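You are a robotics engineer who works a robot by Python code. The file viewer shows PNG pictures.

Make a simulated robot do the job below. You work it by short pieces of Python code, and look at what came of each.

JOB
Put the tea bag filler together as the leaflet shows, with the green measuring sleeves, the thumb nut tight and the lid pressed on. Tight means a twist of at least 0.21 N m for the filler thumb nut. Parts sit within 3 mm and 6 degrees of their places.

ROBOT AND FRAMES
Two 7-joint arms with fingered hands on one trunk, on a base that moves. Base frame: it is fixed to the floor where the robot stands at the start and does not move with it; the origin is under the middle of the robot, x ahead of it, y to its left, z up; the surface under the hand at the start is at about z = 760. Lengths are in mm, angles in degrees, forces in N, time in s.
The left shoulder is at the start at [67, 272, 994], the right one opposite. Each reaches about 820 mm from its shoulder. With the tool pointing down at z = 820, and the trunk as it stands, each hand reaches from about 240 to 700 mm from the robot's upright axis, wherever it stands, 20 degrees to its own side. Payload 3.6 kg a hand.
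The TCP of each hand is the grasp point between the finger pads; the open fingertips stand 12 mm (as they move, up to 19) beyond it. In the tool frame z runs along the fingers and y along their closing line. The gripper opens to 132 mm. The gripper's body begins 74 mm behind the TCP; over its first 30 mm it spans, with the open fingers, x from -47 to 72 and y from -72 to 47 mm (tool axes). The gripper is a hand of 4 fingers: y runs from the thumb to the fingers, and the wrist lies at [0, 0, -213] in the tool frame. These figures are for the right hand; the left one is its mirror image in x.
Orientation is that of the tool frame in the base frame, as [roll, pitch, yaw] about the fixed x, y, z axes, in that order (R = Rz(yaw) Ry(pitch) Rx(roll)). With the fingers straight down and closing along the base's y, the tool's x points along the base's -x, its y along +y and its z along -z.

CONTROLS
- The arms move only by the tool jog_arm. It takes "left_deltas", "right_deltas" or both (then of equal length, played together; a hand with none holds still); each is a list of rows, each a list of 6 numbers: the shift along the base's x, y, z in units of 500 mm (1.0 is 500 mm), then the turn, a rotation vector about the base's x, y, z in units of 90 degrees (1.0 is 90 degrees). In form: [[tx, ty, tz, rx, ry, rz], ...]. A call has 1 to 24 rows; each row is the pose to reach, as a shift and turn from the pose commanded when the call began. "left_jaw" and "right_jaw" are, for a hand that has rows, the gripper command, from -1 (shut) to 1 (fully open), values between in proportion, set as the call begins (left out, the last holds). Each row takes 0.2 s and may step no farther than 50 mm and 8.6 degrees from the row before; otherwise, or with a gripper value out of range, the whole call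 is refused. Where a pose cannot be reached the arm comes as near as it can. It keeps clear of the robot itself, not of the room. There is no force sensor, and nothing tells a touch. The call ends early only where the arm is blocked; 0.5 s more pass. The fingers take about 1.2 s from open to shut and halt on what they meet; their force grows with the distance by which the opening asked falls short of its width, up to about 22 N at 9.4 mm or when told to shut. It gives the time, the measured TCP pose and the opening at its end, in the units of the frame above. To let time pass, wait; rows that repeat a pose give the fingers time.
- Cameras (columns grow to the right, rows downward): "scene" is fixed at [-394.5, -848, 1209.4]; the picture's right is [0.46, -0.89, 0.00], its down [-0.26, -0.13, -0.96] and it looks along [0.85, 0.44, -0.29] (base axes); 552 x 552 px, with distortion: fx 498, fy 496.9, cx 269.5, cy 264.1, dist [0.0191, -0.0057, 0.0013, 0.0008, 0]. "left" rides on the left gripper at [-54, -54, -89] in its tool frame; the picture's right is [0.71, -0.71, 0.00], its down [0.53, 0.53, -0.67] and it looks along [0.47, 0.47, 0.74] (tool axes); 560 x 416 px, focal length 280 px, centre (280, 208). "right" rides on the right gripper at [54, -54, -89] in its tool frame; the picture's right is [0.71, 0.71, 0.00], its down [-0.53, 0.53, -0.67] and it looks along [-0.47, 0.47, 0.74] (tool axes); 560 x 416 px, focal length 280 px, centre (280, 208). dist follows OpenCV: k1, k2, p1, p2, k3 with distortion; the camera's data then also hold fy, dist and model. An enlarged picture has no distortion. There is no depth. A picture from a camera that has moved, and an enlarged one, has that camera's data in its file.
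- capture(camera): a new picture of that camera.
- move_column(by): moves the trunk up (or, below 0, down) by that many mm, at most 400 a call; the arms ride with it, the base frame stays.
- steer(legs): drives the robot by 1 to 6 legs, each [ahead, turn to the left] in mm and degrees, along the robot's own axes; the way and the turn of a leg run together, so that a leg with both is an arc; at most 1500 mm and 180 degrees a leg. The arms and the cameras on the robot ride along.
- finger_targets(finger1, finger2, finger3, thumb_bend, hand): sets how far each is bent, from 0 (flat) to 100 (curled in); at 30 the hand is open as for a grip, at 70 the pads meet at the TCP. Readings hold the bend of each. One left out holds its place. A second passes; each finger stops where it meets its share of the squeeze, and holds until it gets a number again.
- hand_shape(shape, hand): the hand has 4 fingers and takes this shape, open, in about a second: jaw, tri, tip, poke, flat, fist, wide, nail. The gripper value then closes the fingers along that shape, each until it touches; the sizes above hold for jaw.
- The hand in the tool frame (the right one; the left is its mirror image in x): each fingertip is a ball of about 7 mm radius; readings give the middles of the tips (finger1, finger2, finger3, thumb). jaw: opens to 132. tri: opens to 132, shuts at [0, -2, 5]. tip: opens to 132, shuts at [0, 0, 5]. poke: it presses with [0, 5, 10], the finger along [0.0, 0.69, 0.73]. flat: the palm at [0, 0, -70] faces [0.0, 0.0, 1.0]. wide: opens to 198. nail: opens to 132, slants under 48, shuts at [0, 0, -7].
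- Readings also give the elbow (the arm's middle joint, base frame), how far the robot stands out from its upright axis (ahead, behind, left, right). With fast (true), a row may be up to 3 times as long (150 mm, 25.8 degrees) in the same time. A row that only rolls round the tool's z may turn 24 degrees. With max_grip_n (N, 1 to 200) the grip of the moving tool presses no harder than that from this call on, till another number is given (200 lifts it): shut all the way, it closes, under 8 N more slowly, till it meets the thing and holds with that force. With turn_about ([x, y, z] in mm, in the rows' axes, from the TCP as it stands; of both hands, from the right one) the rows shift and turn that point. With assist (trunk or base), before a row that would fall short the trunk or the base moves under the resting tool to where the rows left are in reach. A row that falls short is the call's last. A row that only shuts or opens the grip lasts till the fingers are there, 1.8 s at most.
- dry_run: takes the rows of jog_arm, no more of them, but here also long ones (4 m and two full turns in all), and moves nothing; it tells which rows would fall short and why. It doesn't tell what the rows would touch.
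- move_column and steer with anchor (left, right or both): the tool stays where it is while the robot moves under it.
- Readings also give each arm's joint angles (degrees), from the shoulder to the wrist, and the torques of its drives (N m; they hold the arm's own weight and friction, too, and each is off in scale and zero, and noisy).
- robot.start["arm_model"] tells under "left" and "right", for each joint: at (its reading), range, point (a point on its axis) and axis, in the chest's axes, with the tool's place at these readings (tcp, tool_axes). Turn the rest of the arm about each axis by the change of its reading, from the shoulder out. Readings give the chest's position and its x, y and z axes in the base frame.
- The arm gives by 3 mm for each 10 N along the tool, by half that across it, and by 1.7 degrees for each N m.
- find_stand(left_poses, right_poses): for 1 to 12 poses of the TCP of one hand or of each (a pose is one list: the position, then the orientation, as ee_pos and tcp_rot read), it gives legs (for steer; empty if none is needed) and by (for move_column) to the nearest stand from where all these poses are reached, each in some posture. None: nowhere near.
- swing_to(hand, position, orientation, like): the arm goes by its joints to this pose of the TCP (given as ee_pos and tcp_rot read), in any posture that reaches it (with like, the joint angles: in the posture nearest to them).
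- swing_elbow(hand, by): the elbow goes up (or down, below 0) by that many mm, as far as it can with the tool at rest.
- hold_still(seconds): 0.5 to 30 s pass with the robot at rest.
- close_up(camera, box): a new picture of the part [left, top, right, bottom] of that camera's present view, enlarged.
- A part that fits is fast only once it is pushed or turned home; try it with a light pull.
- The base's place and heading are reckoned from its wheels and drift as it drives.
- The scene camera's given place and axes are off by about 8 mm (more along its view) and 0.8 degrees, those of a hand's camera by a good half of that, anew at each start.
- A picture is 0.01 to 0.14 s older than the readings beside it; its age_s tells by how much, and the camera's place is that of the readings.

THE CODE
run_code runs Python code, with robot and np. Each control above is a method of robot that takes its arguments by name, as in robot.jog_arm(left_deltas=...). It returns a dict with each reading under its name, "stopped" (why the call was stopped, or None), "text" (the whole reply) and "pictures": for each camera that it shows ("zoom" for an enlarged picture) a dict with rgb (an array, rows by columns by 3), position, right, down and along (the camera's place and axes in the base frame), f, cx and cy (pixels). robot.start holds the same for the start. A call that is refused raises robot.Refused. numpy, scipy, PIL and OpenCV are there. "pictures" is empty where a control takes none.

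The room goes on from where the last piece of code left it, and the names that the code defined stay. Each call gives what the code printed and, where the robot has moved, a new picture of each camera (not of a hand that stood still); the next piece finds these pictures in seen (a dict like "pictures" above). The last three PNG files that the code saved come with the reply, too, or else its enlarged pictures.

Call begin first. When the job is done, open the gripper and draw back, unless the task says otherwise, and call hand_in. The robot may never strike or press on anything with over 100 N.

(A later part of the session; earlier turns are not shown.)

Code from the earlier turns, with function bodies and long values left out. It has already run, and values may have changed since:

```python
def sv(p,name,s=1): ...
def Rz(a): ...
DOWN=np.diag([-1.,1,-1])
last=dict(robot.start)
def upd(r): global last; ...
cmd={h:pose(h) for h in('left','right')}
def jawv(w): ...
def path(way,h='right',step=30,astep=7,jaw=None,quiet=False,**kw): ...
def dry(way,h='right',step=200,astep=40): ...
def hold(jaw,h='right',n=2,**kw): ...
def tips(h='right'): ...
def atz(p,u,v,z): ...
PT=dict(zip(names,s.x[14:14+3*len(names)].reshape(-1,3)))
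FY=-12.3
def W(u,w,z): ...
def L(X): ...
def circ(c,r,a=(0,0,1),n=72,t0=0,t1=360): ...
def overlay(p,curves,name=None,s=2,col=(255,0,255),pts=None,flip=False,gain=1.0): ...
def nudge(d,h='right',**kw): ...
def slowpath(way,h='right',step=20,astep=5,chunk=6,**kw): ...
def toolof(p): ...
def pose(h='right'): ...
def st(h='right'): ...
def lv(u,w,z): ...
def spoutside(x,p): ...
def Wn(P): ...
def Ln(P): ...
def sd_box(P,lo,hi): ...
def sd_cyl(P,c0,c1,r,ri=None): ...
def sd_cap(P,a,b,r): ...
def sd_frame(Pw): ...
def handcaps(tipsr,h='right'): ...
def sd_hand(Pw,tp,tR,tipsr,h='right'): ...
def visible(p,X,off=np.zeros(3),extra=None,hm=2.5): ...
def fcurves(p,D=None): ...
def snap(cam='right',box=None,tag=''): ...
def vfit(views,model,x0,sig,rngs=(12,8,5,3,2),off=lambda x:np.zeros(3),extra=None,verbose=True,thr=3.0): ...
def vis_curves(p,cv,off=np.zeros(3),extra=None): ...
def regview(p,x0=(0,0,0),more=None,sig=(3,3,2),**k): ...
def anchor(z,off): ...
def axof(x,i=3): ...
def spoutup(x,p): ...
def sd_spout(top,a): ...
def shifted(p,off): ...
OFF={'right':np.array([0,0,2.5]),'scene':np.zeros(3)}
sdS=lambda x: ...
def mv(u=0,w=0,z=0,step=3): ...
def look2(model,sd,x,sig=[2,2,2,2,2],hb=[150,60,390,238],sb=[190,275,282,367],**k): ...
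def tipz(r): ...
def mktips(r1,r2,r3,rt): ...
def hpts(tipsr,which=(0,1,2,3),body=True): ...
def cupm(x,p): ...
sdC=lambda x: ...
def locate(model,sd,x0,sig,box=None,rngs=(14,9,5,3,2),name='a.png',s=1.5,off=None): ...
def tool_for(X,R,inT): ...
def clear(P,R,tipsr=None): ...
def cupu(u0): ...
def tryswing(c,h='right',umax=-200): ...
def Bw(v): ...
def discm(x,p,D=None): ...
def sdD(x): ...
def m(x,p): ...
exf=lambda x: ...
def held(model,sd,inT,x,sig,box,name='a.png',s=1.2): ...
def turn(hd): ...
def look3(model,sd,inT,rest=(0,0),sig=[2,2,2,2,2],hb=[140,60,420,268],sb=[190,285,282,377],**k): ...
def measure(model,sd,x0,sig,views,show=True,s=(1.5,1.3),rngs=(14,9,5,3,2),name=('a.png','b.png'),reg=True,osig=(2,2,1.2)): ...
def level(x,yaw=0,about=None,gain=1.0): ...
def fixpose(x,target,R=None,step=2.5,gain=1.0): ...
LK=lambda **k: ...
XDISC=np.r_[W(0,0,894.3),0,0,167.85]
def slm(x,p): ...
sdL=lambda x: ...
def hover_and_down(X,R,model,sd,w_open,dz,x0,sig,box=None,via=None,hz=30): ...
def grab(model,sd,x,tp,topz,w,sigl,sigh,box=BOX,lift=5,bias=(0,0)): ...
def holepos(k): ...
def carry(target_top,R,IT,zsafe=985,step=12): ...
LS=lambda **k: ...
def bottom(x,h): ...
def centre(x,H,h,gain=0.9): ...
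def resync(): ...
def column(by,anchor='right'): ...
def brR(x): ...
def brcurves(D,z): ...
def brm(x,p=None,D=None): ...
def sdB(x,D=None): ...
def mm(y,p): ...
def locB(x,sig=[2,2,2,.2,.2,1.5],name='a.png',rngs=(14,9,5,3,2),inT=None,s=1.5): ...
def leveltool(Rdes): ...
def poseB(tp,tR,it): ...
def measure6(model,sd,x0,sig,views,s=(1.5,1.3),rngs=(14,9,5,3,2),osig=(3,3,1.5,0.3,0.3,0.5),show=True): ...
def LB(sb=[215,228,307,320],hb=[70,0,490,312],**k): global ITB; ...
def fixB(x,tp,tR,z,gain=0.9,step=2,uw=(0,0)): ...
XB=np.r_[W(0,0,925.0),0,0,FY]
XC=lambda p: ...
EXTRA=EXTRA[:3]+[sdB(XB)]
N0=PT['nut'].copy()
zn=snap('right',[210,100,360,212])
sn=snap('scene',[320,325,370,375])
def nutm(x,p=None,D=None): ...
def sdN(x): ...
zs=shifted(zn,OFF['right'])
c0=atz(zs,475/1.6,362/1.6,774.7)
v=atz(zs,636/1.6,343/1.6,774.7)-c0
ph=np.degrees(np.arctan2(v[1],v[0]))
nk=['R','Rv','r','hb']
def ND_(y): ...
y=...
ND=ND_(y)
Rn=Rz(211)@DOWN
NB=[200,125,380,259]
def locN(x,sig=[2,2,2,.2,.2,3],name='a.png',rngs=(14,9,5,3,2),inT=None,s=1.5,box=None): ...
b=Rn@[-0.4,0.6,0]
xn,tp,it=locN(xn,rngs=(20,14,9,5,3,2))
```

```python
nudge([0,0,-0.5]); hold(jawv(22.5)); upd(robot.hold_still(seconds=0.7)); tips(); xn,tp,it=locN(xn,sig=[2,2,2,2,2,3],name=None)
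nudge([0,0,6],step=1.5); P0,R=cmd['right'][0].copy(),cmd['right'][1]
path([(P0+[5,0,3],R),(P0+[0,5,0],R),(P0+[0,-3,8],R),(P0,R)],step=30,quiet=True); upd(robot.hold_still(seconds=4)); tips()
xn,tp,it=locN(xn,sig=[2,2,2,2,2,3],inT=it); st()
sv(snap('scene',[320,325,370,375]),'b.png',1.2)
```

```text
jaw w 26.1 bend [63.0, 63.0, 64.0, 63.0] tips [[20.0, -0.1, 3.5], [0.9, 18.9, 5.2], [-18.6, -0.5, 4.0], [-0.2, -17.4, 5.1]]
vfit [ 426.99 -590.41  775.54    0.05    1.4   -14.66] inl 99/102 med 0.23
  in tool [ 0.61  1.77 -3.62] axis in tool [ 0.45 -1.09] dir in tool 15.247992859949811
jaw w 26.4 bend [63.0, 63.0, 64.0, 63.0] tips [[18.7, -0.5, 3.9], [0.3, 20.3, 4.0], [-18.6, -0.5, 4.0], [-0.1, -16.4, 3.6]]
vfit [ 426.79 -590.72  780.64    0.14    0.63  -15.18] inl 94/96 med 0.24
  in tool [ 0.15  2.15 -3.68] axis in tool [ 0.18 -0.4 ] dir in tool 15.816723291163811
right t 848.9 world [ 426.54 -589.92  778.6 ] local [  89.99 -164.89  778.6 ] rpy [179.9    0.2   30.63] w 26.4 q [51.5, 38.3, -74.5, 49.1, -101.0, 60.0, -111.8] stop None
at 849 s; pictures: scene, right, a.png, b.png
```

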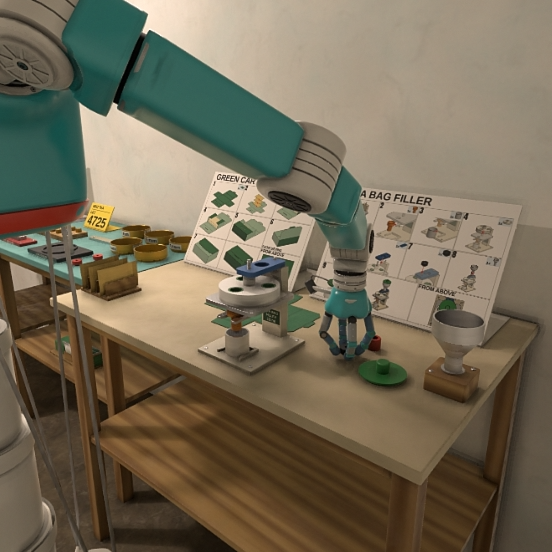

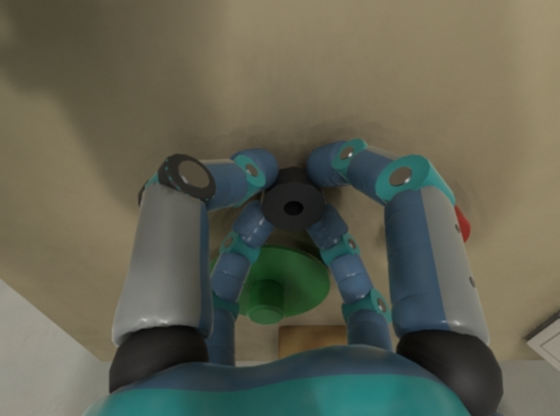

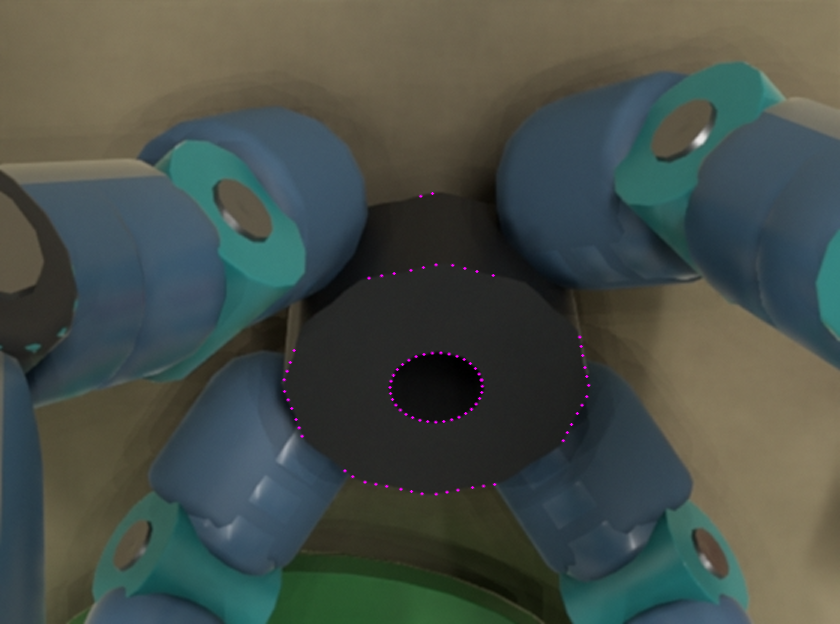

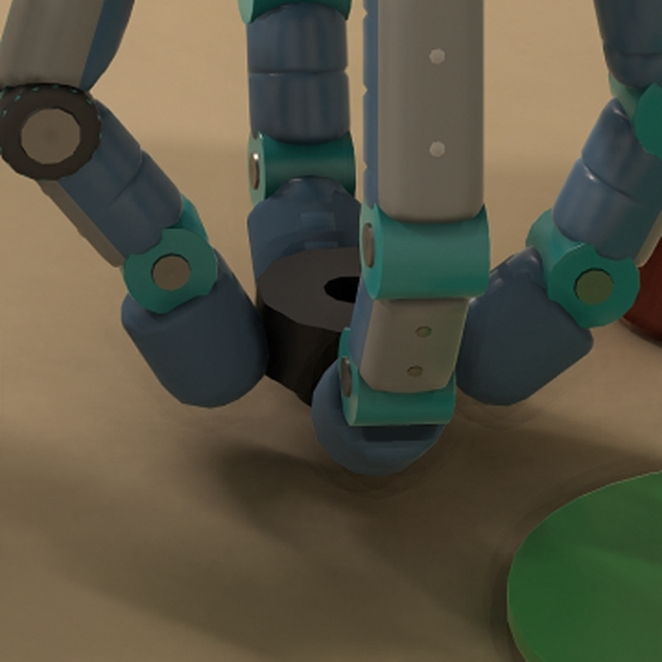

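```python
ITN=it
R=cmd['right'][1]; c=cmd['right'][0].copy()
Rs=Rz(298)@DOWN; P=W(0,0,943+15.7+8)-Rs@ITN[0]
slowpath([(np.r_[c[:2],985],R),(np.r_[P[:2],995],Rz(255)@DOWN),(np.r_[P[:2],990],Rs),(P,Rs)],step=10,astep=5); leveltool(Rs)
def LN(sb=[215,228,291,304],hb=[130,20,450,258],**k):
    z=snap('right',hb); tp,tR=toolof(z); x0=poseB(tp-OFF['right'],tR,ITN)
    x,tp,tR=measure6(nutm,sdN,x0,[2,2,2,2,2,2],[z,snap('scene',sb)],**k)
    Rr=brR(x); print('   bottom',L(x[:3]-ND['h']*Rr[:,2]),'axis in tool',(tR.T@Rr)[:2,2]*57.3,'q7',last['right_joint angles'][6])
    return x,tp,tR
x,tp,tR=LN()
```

```text
right t 863.9 world [ 371.64 -411.16  964.6 ] local [ -1.74  -1.92 964.6 ] rpy [179.9   -0.3  118.03] w 26.9 q [67.2, 50.0, -77.1, 105.1, -102.3, 78.5, -151.2] stop None
part local [ -0.36  -0.65 966.41] axis [0.27 0.12] rest [83.88] inl 300/336 off [-0.61 -0.17  1.63] [ 0.24 -0.76  0.16] 
   tool local [ -2.22  -2.19 963.36] in tool [-0.02  2.37 -3.08]
   bottom [ -0.44  -0.68 950.72] axis in tool [-0.1  -0.37] q7 -150.8
at 865 s; pictures: scene, right, a.png, b.png
```

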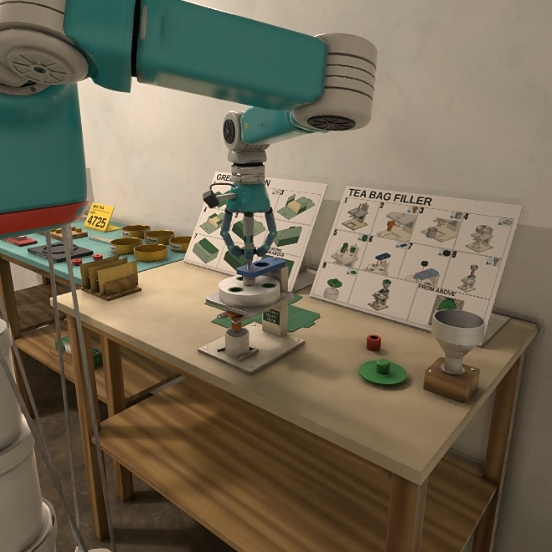

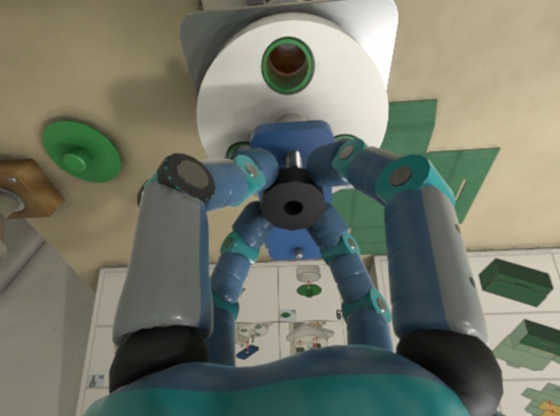

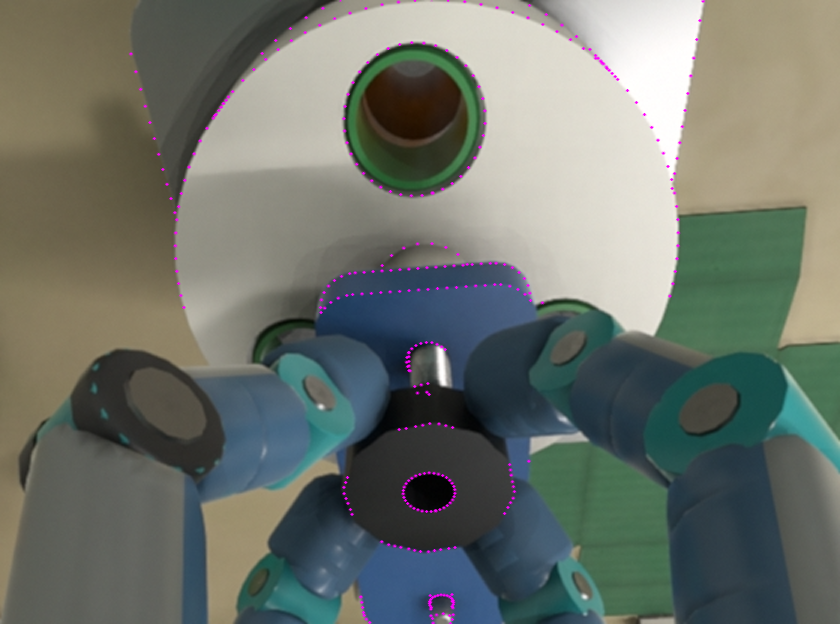

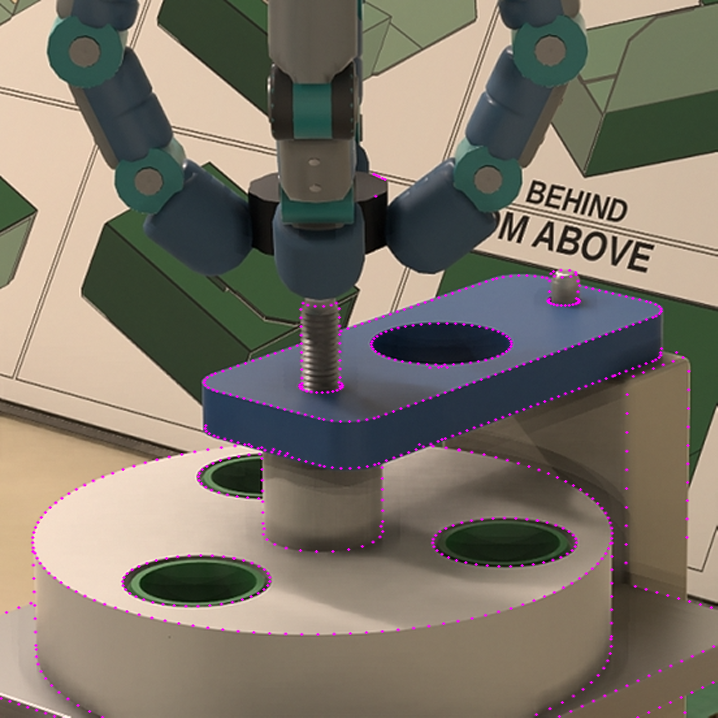

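```python
ITN=(np.array([0.05,2.3,-3.3]),ITN[1])
b=L(x[:3]-ND['h']*axof(x)); mv(u=-b[0],w=-b[1],z=945.5-b[2],step=2); x,tp,tR=LN(show=False)
def spin(deg,dz=0,astep=8,piv=None,**kw):
    # turn about the nut's axis (vertical), clockwise from above for deg>0
    P,R=cmd['right']; piv=ITN[0] if piv is None else piv; C=P+R@piv; n=max(1,int(np.ceil(abs(deg)/astep)))
    way=[]
    for k in range(1,n+1):
        Rk=Rz(-deg*k/n)@R; way.append((C+[0,0,dz*k/n]-Rk@piv,Rk))
    r=None
    for i in range(0,n,24):
        r=path(way[i:i+24],step=50,astep=8.5,quiet=True,**kw)
        if r['stopped'] or 'short' in r['text']: print('stop',r['stopped'],r['text'][-300:]); break
    return r
spin(45); x,tp,tR=LN()
```

```text
part local [  0.03  -0.57 961.32] axis [ 0.15 -0.2 ] rest [83.5] inl 287/323 off [ 1.38 -0.07  1.72] [ 0.18 -0.7  -0.04] 
   tool local [ -1.63  -2.09 957.99] in tool [ 0.09  2.21 -3.35]
   bottom [ -0.01  -0.52 945.62] axis in tool [-0.27 -0.68] q7 -151.0
part local [ -0.1    0.53 960.96] axis [0.05 0.39] rest [38.14] inl 392/415 off [ 0.74 -0.54  1.75] [ 0.22 -0.5   0.2 ] 
   tool local [ -2.28   0.6  957.66] in tool [ 0.08  2.14 -3.32]
   bottom [ -0.11   0.43 945.26] axis in tool [-0.36 -0.56] q7 -106.3
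at 867 s; pictures: scene, right, a.png, b.png
```

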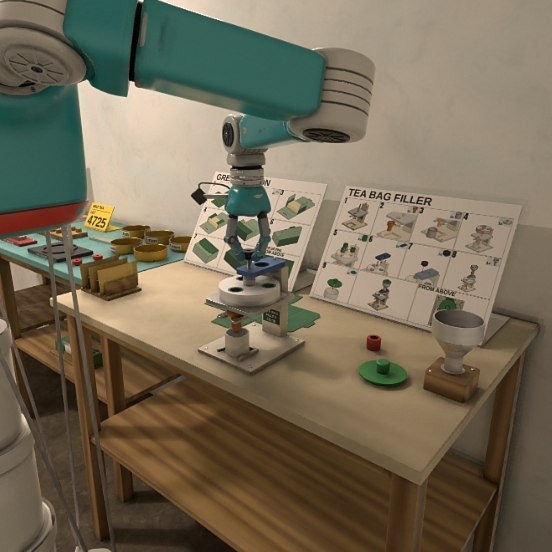

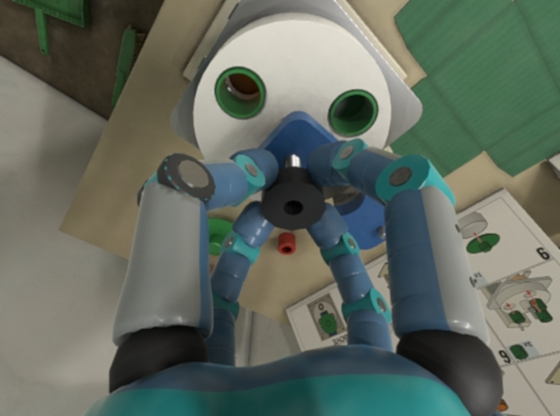

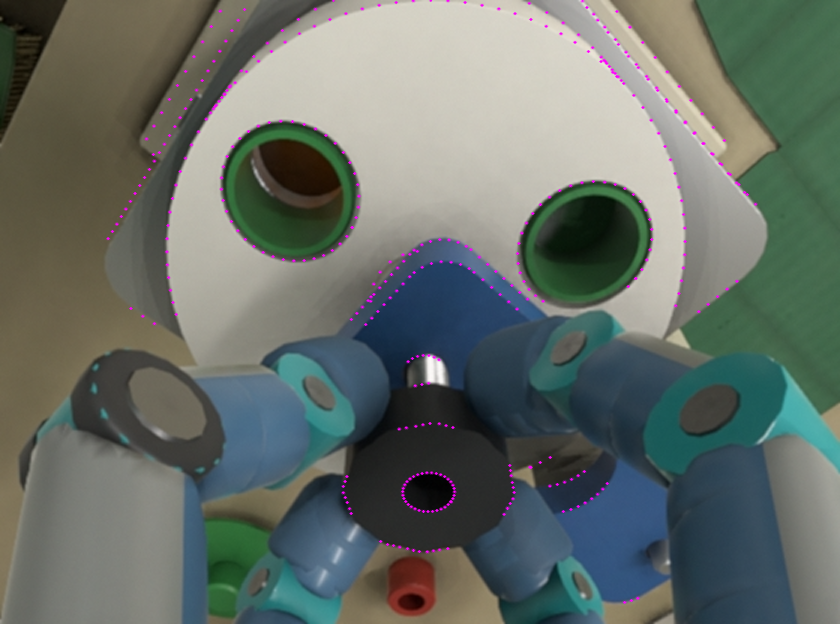

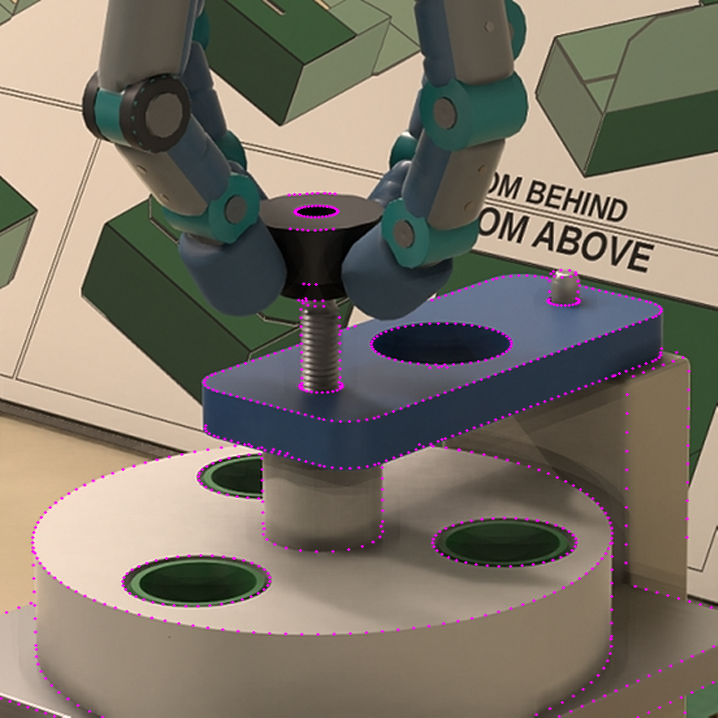

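```python
mv(w=-0.4,u=0.1); mv(z=-3.8,step=0.8); x,tp,tR=LN(); print(last['right_joint torques'])
```

```text
part local [ -0.2    0.3  958.42] axis [-0.18 -0.3 ] rest [38.35] inl 385/418 off [-0.61  0.33  0.85] [ 0.11 -0.45  0.13] 
   tool local [ -2.27   0.54 955.  ] in tool [-0.09  2.04 -3.44]
   bottom [ -0.15   0.39 942.72] axis in tool [-0.94 -0.67] q7 -106.4
[11.99, 4.15, 4.96, 1.57, 0.06, 0.05, 0.1]
at 870 s; pictures: scene, a.png, b.png
```

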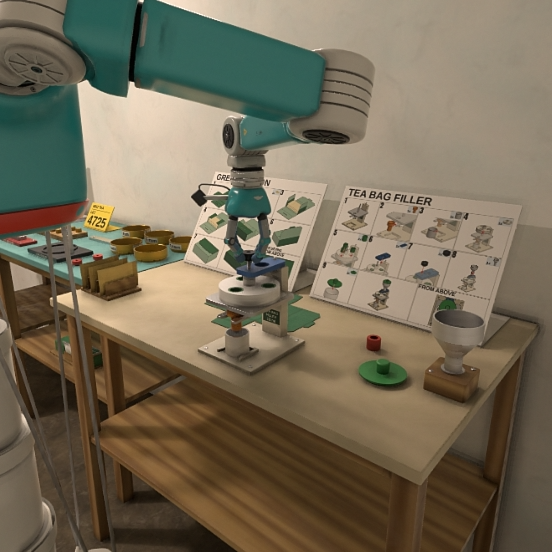

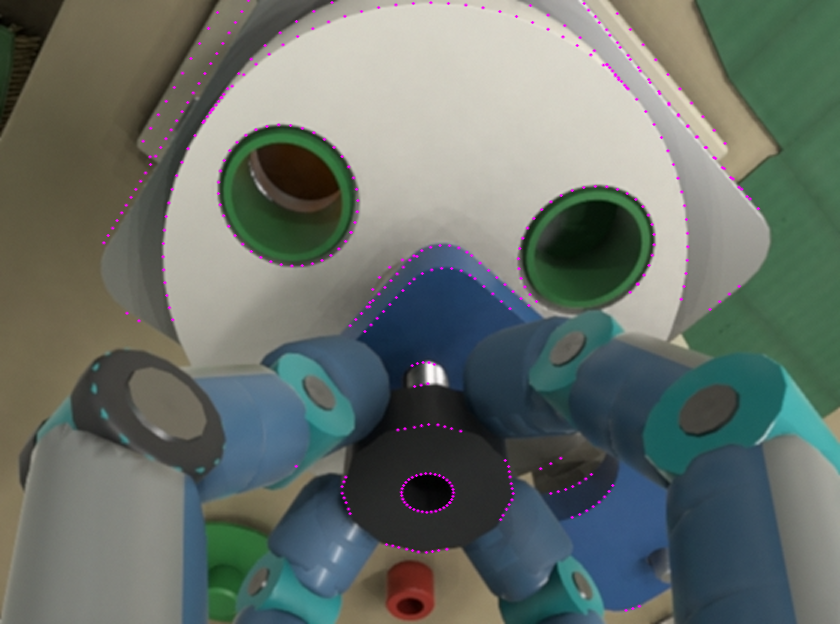

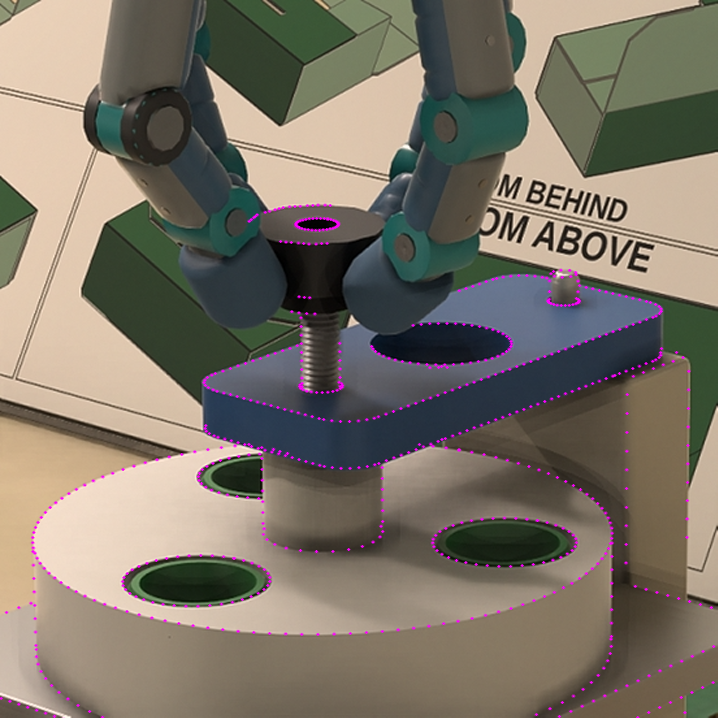

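```python
print('cmd',L(cmd['right'][0]),'meas',L(pose()[0]))
mv(w=-0.5,u=0.15); x,tp,tR=LN(show=False); mv(z=-2,step=0.7); x,tp,tR=LN(); print(last['right_joint torques']); print('cmd',L(cmd['right'][0]),'meas',L(pose()[0]))
```

```text
cmd [ -1.59   0.44 954.01] meas [ -1.71  -0.69 957.6 ]
part local [  0.25   0.23 958.21] axis [0.24 0.45] rest [38.63] inl 388/416 off [-0.57  0.34  0.85] [ 0.11 -0.49  0.13] 
   tool local [ -2.06   0.12 954.66] in tool [ 0.26  2.25 -3.58]
   bottom [  0.18   0.1  942.51] axis in tool [-0.15 -0.38] q7 -106.6
part local [  0.18   0.07 955.83] axis [0.16 0.28] rest [38.2] inl 361/400 off [0.09 0.13 1.42] [ 0.18 -0.52  0.2 ] 
   tool local [ -2.06  -0.03 952.25] in tool [ 0.25  2.18 -3.61]
   bottom [  0.13  -0.01 940.13] axis in tool [-0.33 -0.42] q7 -106.7
[12.26, 5.5, 5.07, 1.17, 0.04, 0.11, 0.06]
cmd [ -1.44  -0.06 952.01] meas [ -1.57  -0.86 954.6 ]
at 871 s; pictures: scene, a.png, b.png
```

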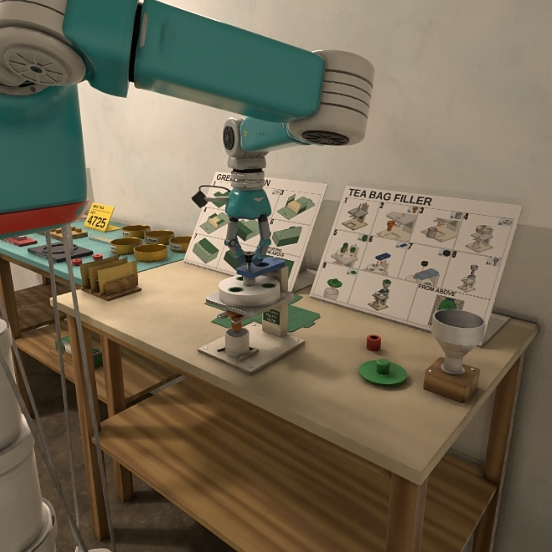

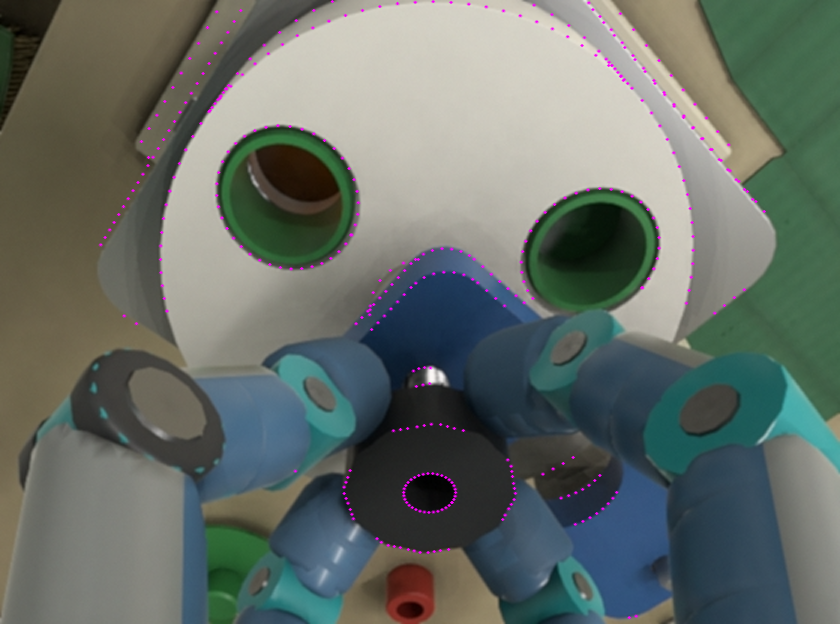

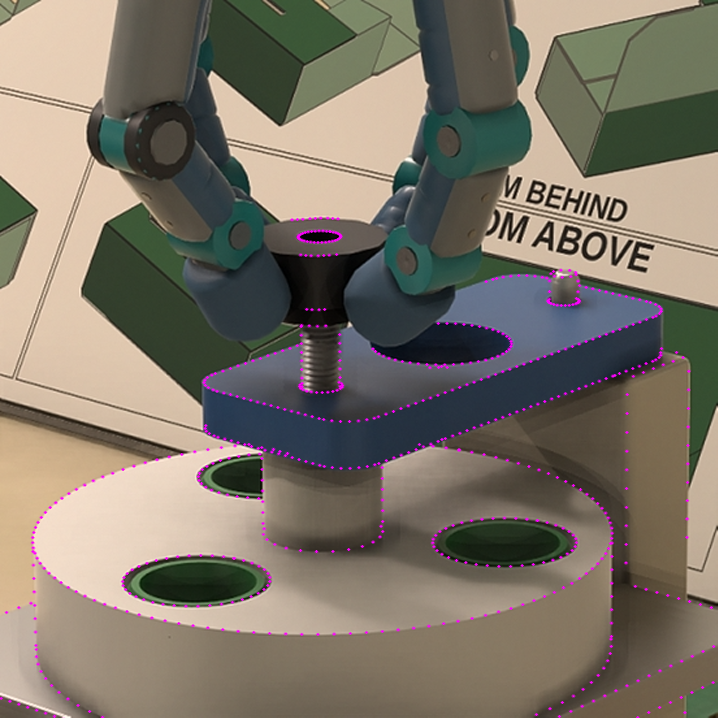

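```python
for k in range(10):
    z0=x[2]; mv(z=-1.5,step=0.75); x,tp,tR=LN(show=False)
    lag=x[2]-3.6-cmd['right'][0][2]; print('== dz %.2f lag %.2f'%(x[2]-z0,lag),last['right_joint torques'])
    if lag>1.8 or x[2]-ND['h']<926.5: break
x,tp,tR=LN()
```

```text
part local [  0.14   0.22 954.83] axis [-0.    0.29] rest [37.83] inl 382/410 off [ 0.15 -0.64  1.02] [ 0.23 -0.62  0.17] 
   tool local [ -2.06   0.19 951.11] in tool [ 0.18  2.15 -3.75]
   bottom [  0.15   0.14 939.13] axis in tool [-0.36 -0.65] q7 -106.6
== dz -1.00 lag 0.73 [11.72, 4.06, 4.93, 1.4, 0.18, 0.05, 0.07]
part local [  0.08   0.11 952.92] axis [ 0.19 -0.07] rest [38.11] inl 370/402 off [ 1.14 -0.63  0.73] [ 0.2  -0.5   0.18] 
   tool local [ -2.33   0.24 949.37] in tool [ 0.04  2.38 -3.58]
   bottom [  0.02   0.13 937.22] axis in tool [-0.68 -0.29] q7 -106.7
== dz -1.91 lag 0.31 [12.28, 4.57, 4.83, 1.68, 0.16, 0.06, 0.08]
part local [  0.17   0.15 951.04] axis [0.54 0.16] rest [38.17] inl 375/401 off [-0.35  0.14  2.33] [ 0.14 -0.5   0.19] 
   tool local [ -2.19   0.18 947.35] in tool [ 0.14  2.31 -3.72]
   bottom [  0.02   0.11 935.35] axis in tool [-0.41 -0.05] q7 -106.7
== dz -1.88 lag -0.06 [12.05, 4.5, 4.88, 1.32, 0.09, 0.13, 0.08]
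part local [  0.31  -0.12 950.18] axis [ 0.52 -0.61] rest [39.] inl 382/408 off [-1.54 -0.06  0.94] [ 0.17 -0.51  0.2 ] 
   tool local [ -1.99  -0.02 946.7 ] in tool [ 0.06  2.26 -3.51]
   bottom [  0.17   0.05 934.48] axis in tool [-1.19 -0.01] q7 -106.8
== dz -0.86 lag 0.58 [12.17, 4.44, 4.83, 1.66, 0.01, 0.08, 0.14]
part local [  0.24   0.13 948.29] axis [ 0.87 -0.13] rest [38.45] inl 377/403 off [-0.02 -0.23  1.86] [ 0.19 -0.53  0.22] 
   tool local [ -1.9   -0.01 944.7 ] in tool [ 0.29  2.08 -3.62]
   bottom [ -0.     0.17 932.6 ] axis in tool [-0.66  0.22] q7 -106.9
== dz -1.89 lag 0.19 [11.92, 5.07, 4.74, 1.05, 0.07, 0.03, 0.03]
part local [  0.64   0.47 945.92] axis [-0.03 -0.05] rest [38.52] inl 373/400 off [-0.94 -1.17  1.76] [ 0.12 -0.5   0.14] 
   tool local [ -1.67   0.35 942.59] in tool [ 0.28  2.25 -3.35]
   bottom [  0.65   0.48 930.22] axis in tool [-0.65 -0.62] q7 -106.9
== dz -2.38 lag -0.69 [12.27, 4.92, 5.08, 1.85, 0.25, 0.26, 0.08]
part local [  0.65   0.48 945.92] axis [-0.1  -0.03] rest [38.23] inl 365/396 off [-0.85 -1.13  1.68] [ 0.13 -0.5   0.14] 
   tool local [ -1.97   0.43 942.29] in tool [ 0.23  2.56 -3.65]
   bottom [  0.67   0.49 930.22] axis in tool [-0.65 -0.67] q7 -106.8
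== dz 0.00 lag 0.81 [12.21, 4.56, 4.9, 1.58, 0.2, 0.09, 0.07]
part local [  0.61   0.45 945.92] axis [ 0.01 -0.05] rest [38.73] inl 372/399 off [ 1.63 -0.16  2.07] [ 0.1  -0.55  0.22] 
   tool local [ -1.92   0.18 941.91] in tool [ 0.46  2.46 -4.04]
   bottom [  0.61   0.47 930.22] axis in tool [-0.59 -0.55] q7 -107.0
== dz 0.00 lag 2.32 [11.23, 4.82, 4.03, 0.72, -0.03, 0.27, 0.08]
part local [  0.63   0.45 945.92] axis [ 0.01 -0.05] rest [38.48] inl 370/395 off [ 1.62 -0.16  2.08] [ 0.1  -0.57  0.22] 
   tool local [ -1.9    0.18 941.9 ] in tool [ 0.45  2.46 -4.05]
   bottom [  0.63   0.47 930.22] axis in tool [-0.59 -0.58] q7 -107.0
at 879 s; pictures: scene, right, a.png, b.png
```

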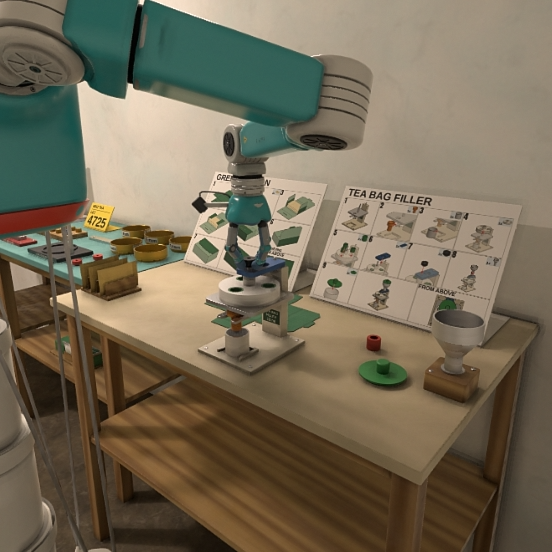

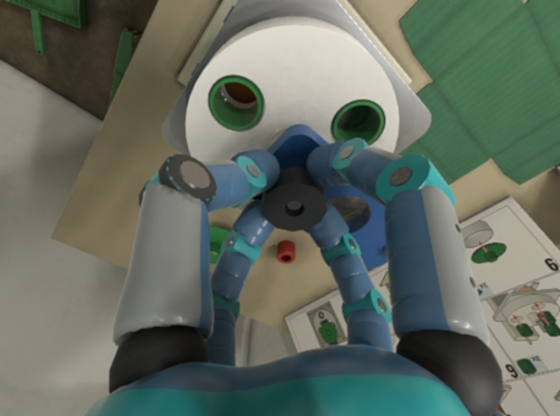

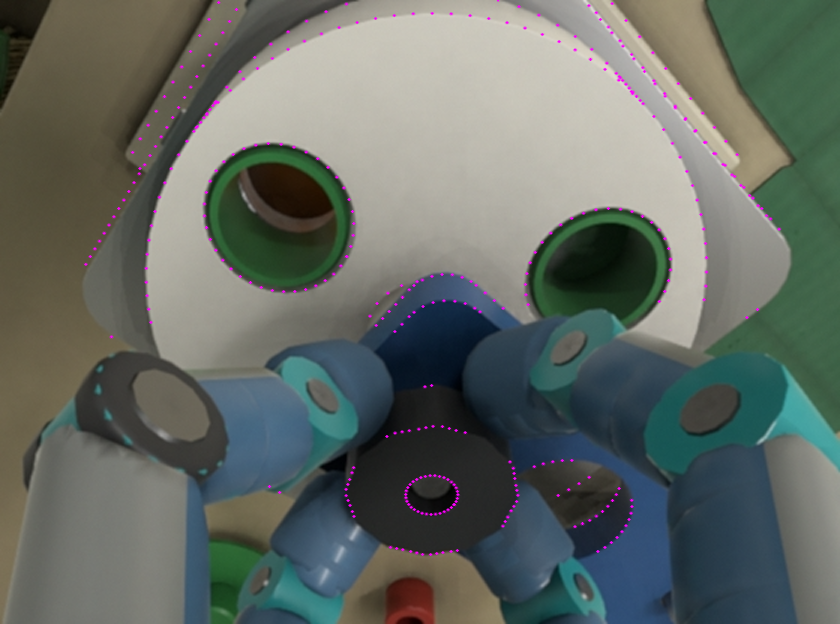

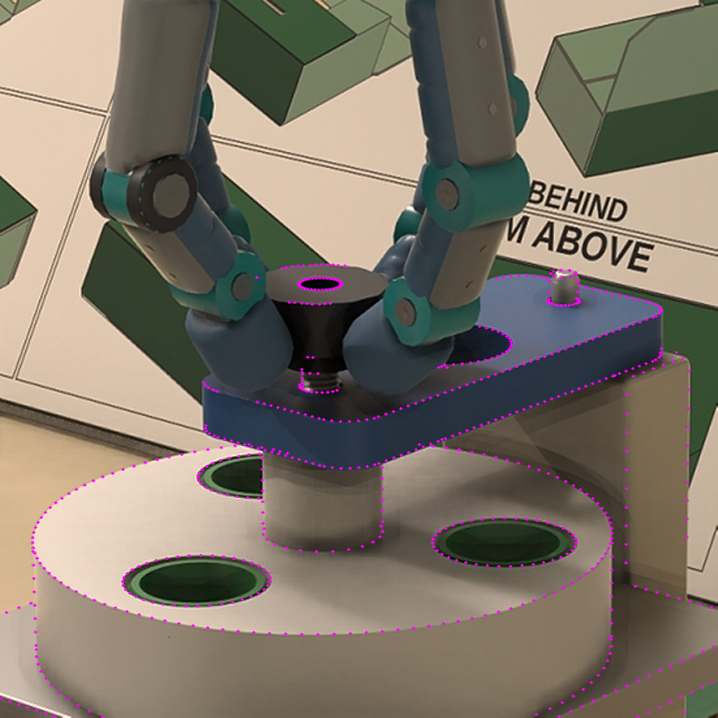

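```python
def tq(n=4):
    T=[]
    for k in range(n): upd(robot.hold_still(seconds=0.5)); T.append(last['right_joint torques'][6])
    return np.round(T,2),round(float(np.mean(T)),3)
ITN=(np.array([0.3,2.35,-3.8]),tR.T@brR(x))
mv(z=1.2); print(tq())
spin(90,dz=-0.7); print(tq()); x,tp,tR=LN(); print('lag',x[2]-3.8-cmd['right'][0][2])
```

```text
(array([0.1 , 0.11, 0.07, 0.08]), 0.09)
(array([0.08, 0.09, 0.08, 0.09]), 0.085)
part local [  0.49   0.35 945.64] axis [ 0.22 -0.42] rest [-51.87] inl 389/442 off [ 0.46 -0.35  1.94] [-0.39 -0.2   0.12] 
   tool local [  0.92   2.85 941.31] in tool [-0.24  2.51 -4.34]
   bottom [  0.43   0.47 929.94] axis in tool [-0.25  0.17] q7 -19.2
lag 1.3352470740246645
at 886 s; pictures: scene, right, a.png, b.png
```

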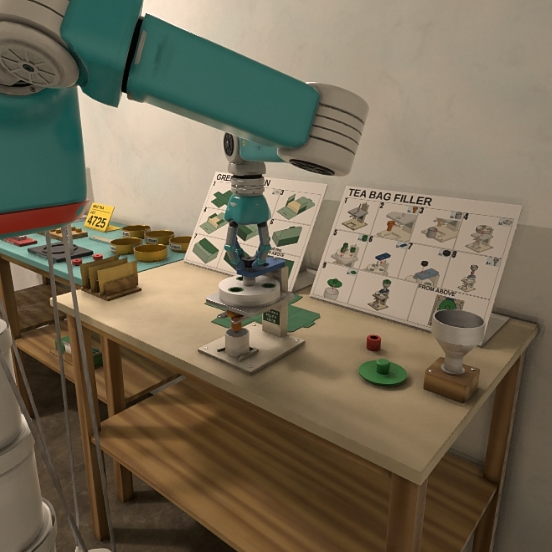

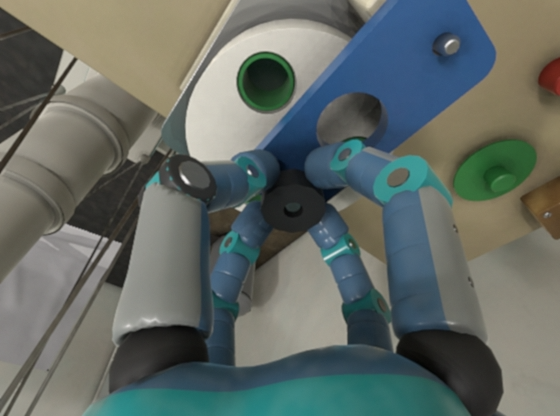

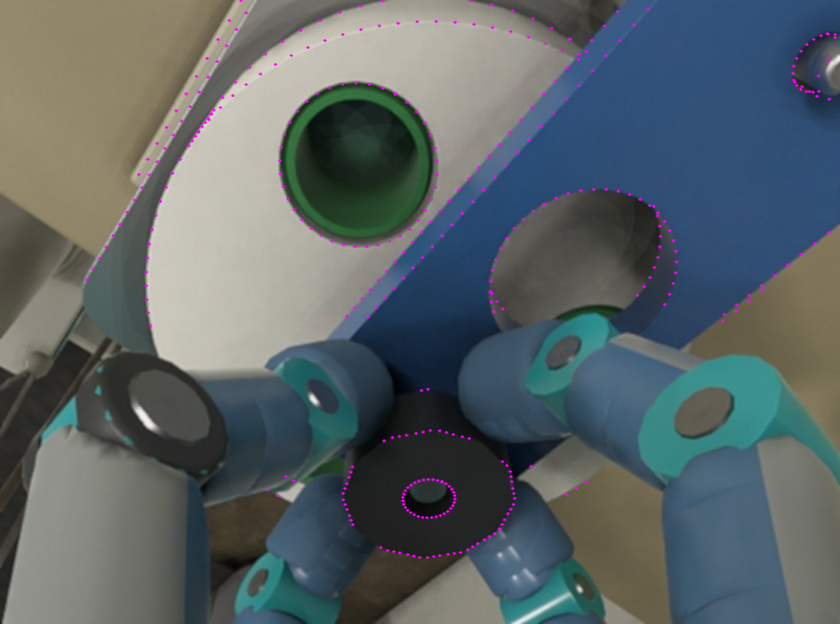

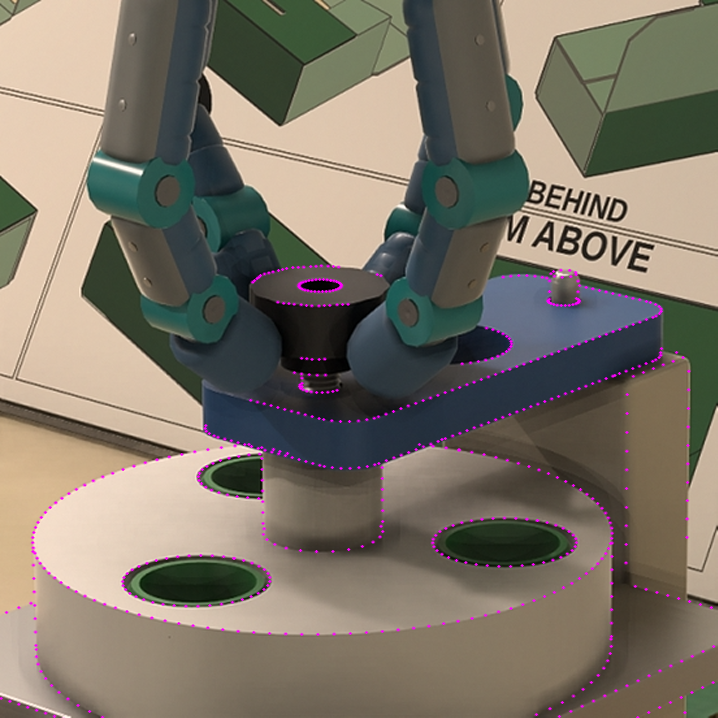

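```python
def stroke(total,piece=60,lim=0.16,pitch=1.25):
    done=0
    while done<total-0.1:
        d=min(piece,total-done); r=spin(d,dz=-pitch*d/360); done+=d; T=last['right_joint torques'][6]
        print('  turned',done,'q7',last['right_joint angles'][6],'T',T,'w',last['right_width'])
        if r['stopped'] or abs(T-0.085)>lim-0.085+0.03: return done,False
    return done,True
mv(z=0.5); print(stroke(170)); print(tq()); x,tp,tR=LN(); print('lag',x[2]-3.8-cmd['right'][0][2])
```

```text
turned 60 q7 38.3 T 0.04 w 26.7
  turned 120 q7 94.3 T 0.11 w 26.5
  turned 170 q7 142.5 T 0.12 w 26.6
(170, True)
(array([0.08, 0.11, 0.11, 0.12]), 0.105)
part local [ -0.06  -0.11 945.31] axis [ 0.15 -0.76] rest [139.7] inl 343/376 off [0.78 0.81 2.21] [-0.23  0.14  0.18] 
   tool local [  0.47  -3.12 940.91] in tool [ 0.24  3.06 -4.39]
   bottom [ -0.1    0.09 929.61] axis in tool [-0.28 -0.55] q7 142.5
lag 1.0958488514554574
at 895 s; pictures: scene, right, a.png, b.png
```

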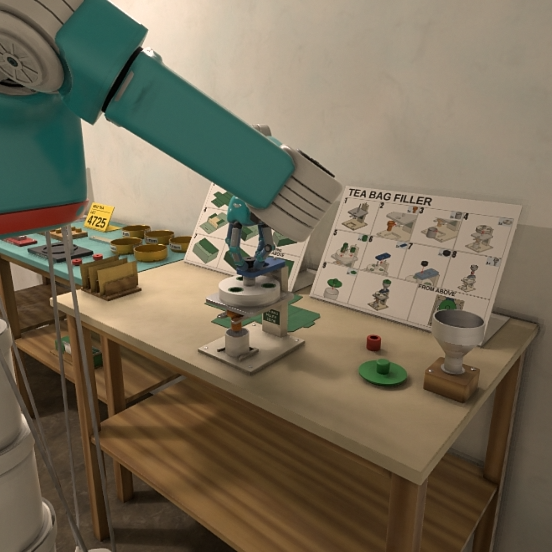

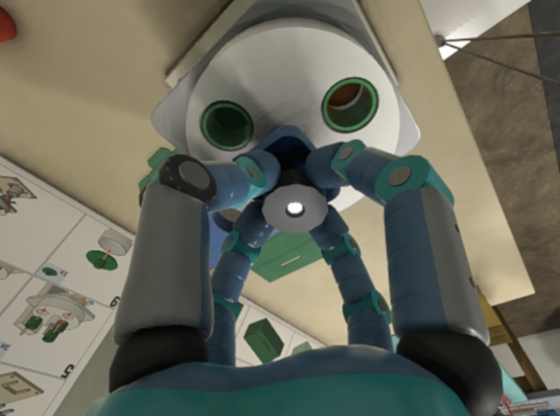

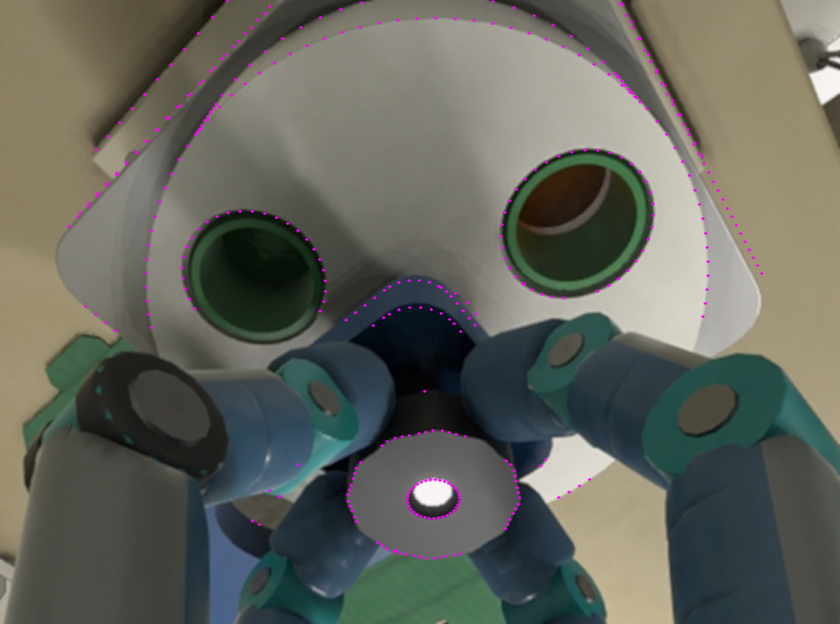

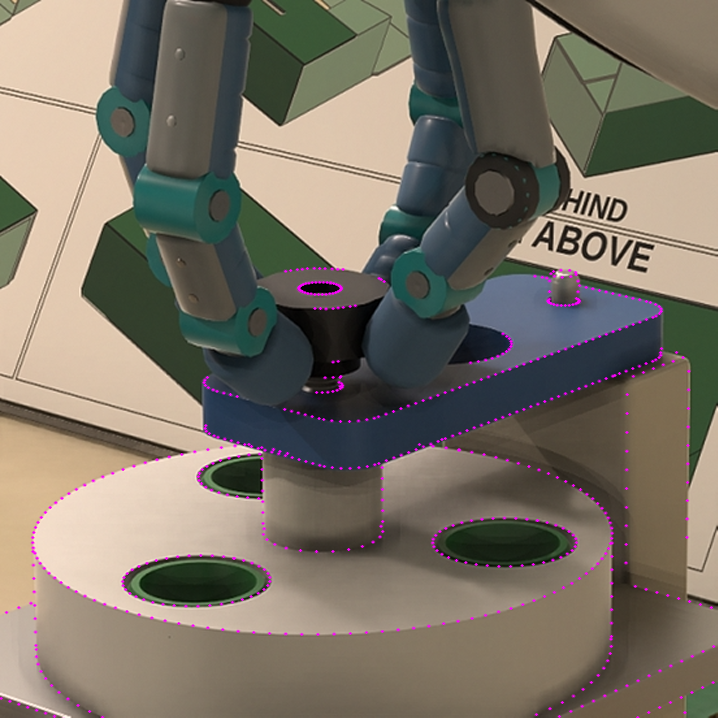

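```python
print(last['right_elbow'])
hold(jawv(40)); upd(robot.hold_still(seconds=0.5)); mv(z=3)
spin(-300,piv=np.array([0.2,1.5,0])); st(); print(last['right_elbow'])
def LN2(x0,sb=[215,228,291,304],hb=[130,20,450,258],**k):
    z=snap('right',hb)
    x,tp,tR=measure6(nutm,sdN,x0,[1,1,1,.3,.3,4],[z,snap('scene',sb)],**k)
    Rr=brR(x); print('   bottom z',x[2]-ND['h'],'dir in tool',np.degrees(np.arctan2(*(tR.T@Rr)[[1,0],0]))%30,'q7',last['right_joint angles'][6])
    return x,tp,tR
x,tp,tR=LN2(x)
```

```text
[150.2, -605.0, 1116.0]
right t 906.4 world [ 372.14 -411.76  944.6 ] local [ -1.13  -2.4  944.6 ] rpy [-180.      0.1   113.13] w 39.9 q [67.4, 48.8, -80.3, 103.2, -103.5, 75.9, -146.3] stop None
[189.6, -632.7, 1238.6]
part local [  0.63   0.41 945.02] axis [0.13 0.26] rest [139.95] inl 357/412 off [ 1.01 -0.34  1.26] [ 0.1  -0.53 -0.03] 
   tool local [ -0.89  -2.18 943.97] in tool [ 1.23  2.73 -1.08]
   bottom z 929.3177392475234 dir in tool 15.443501741203228 q7 -146.3
at 906 s; pictures: scene, right, a.png, b.png
```

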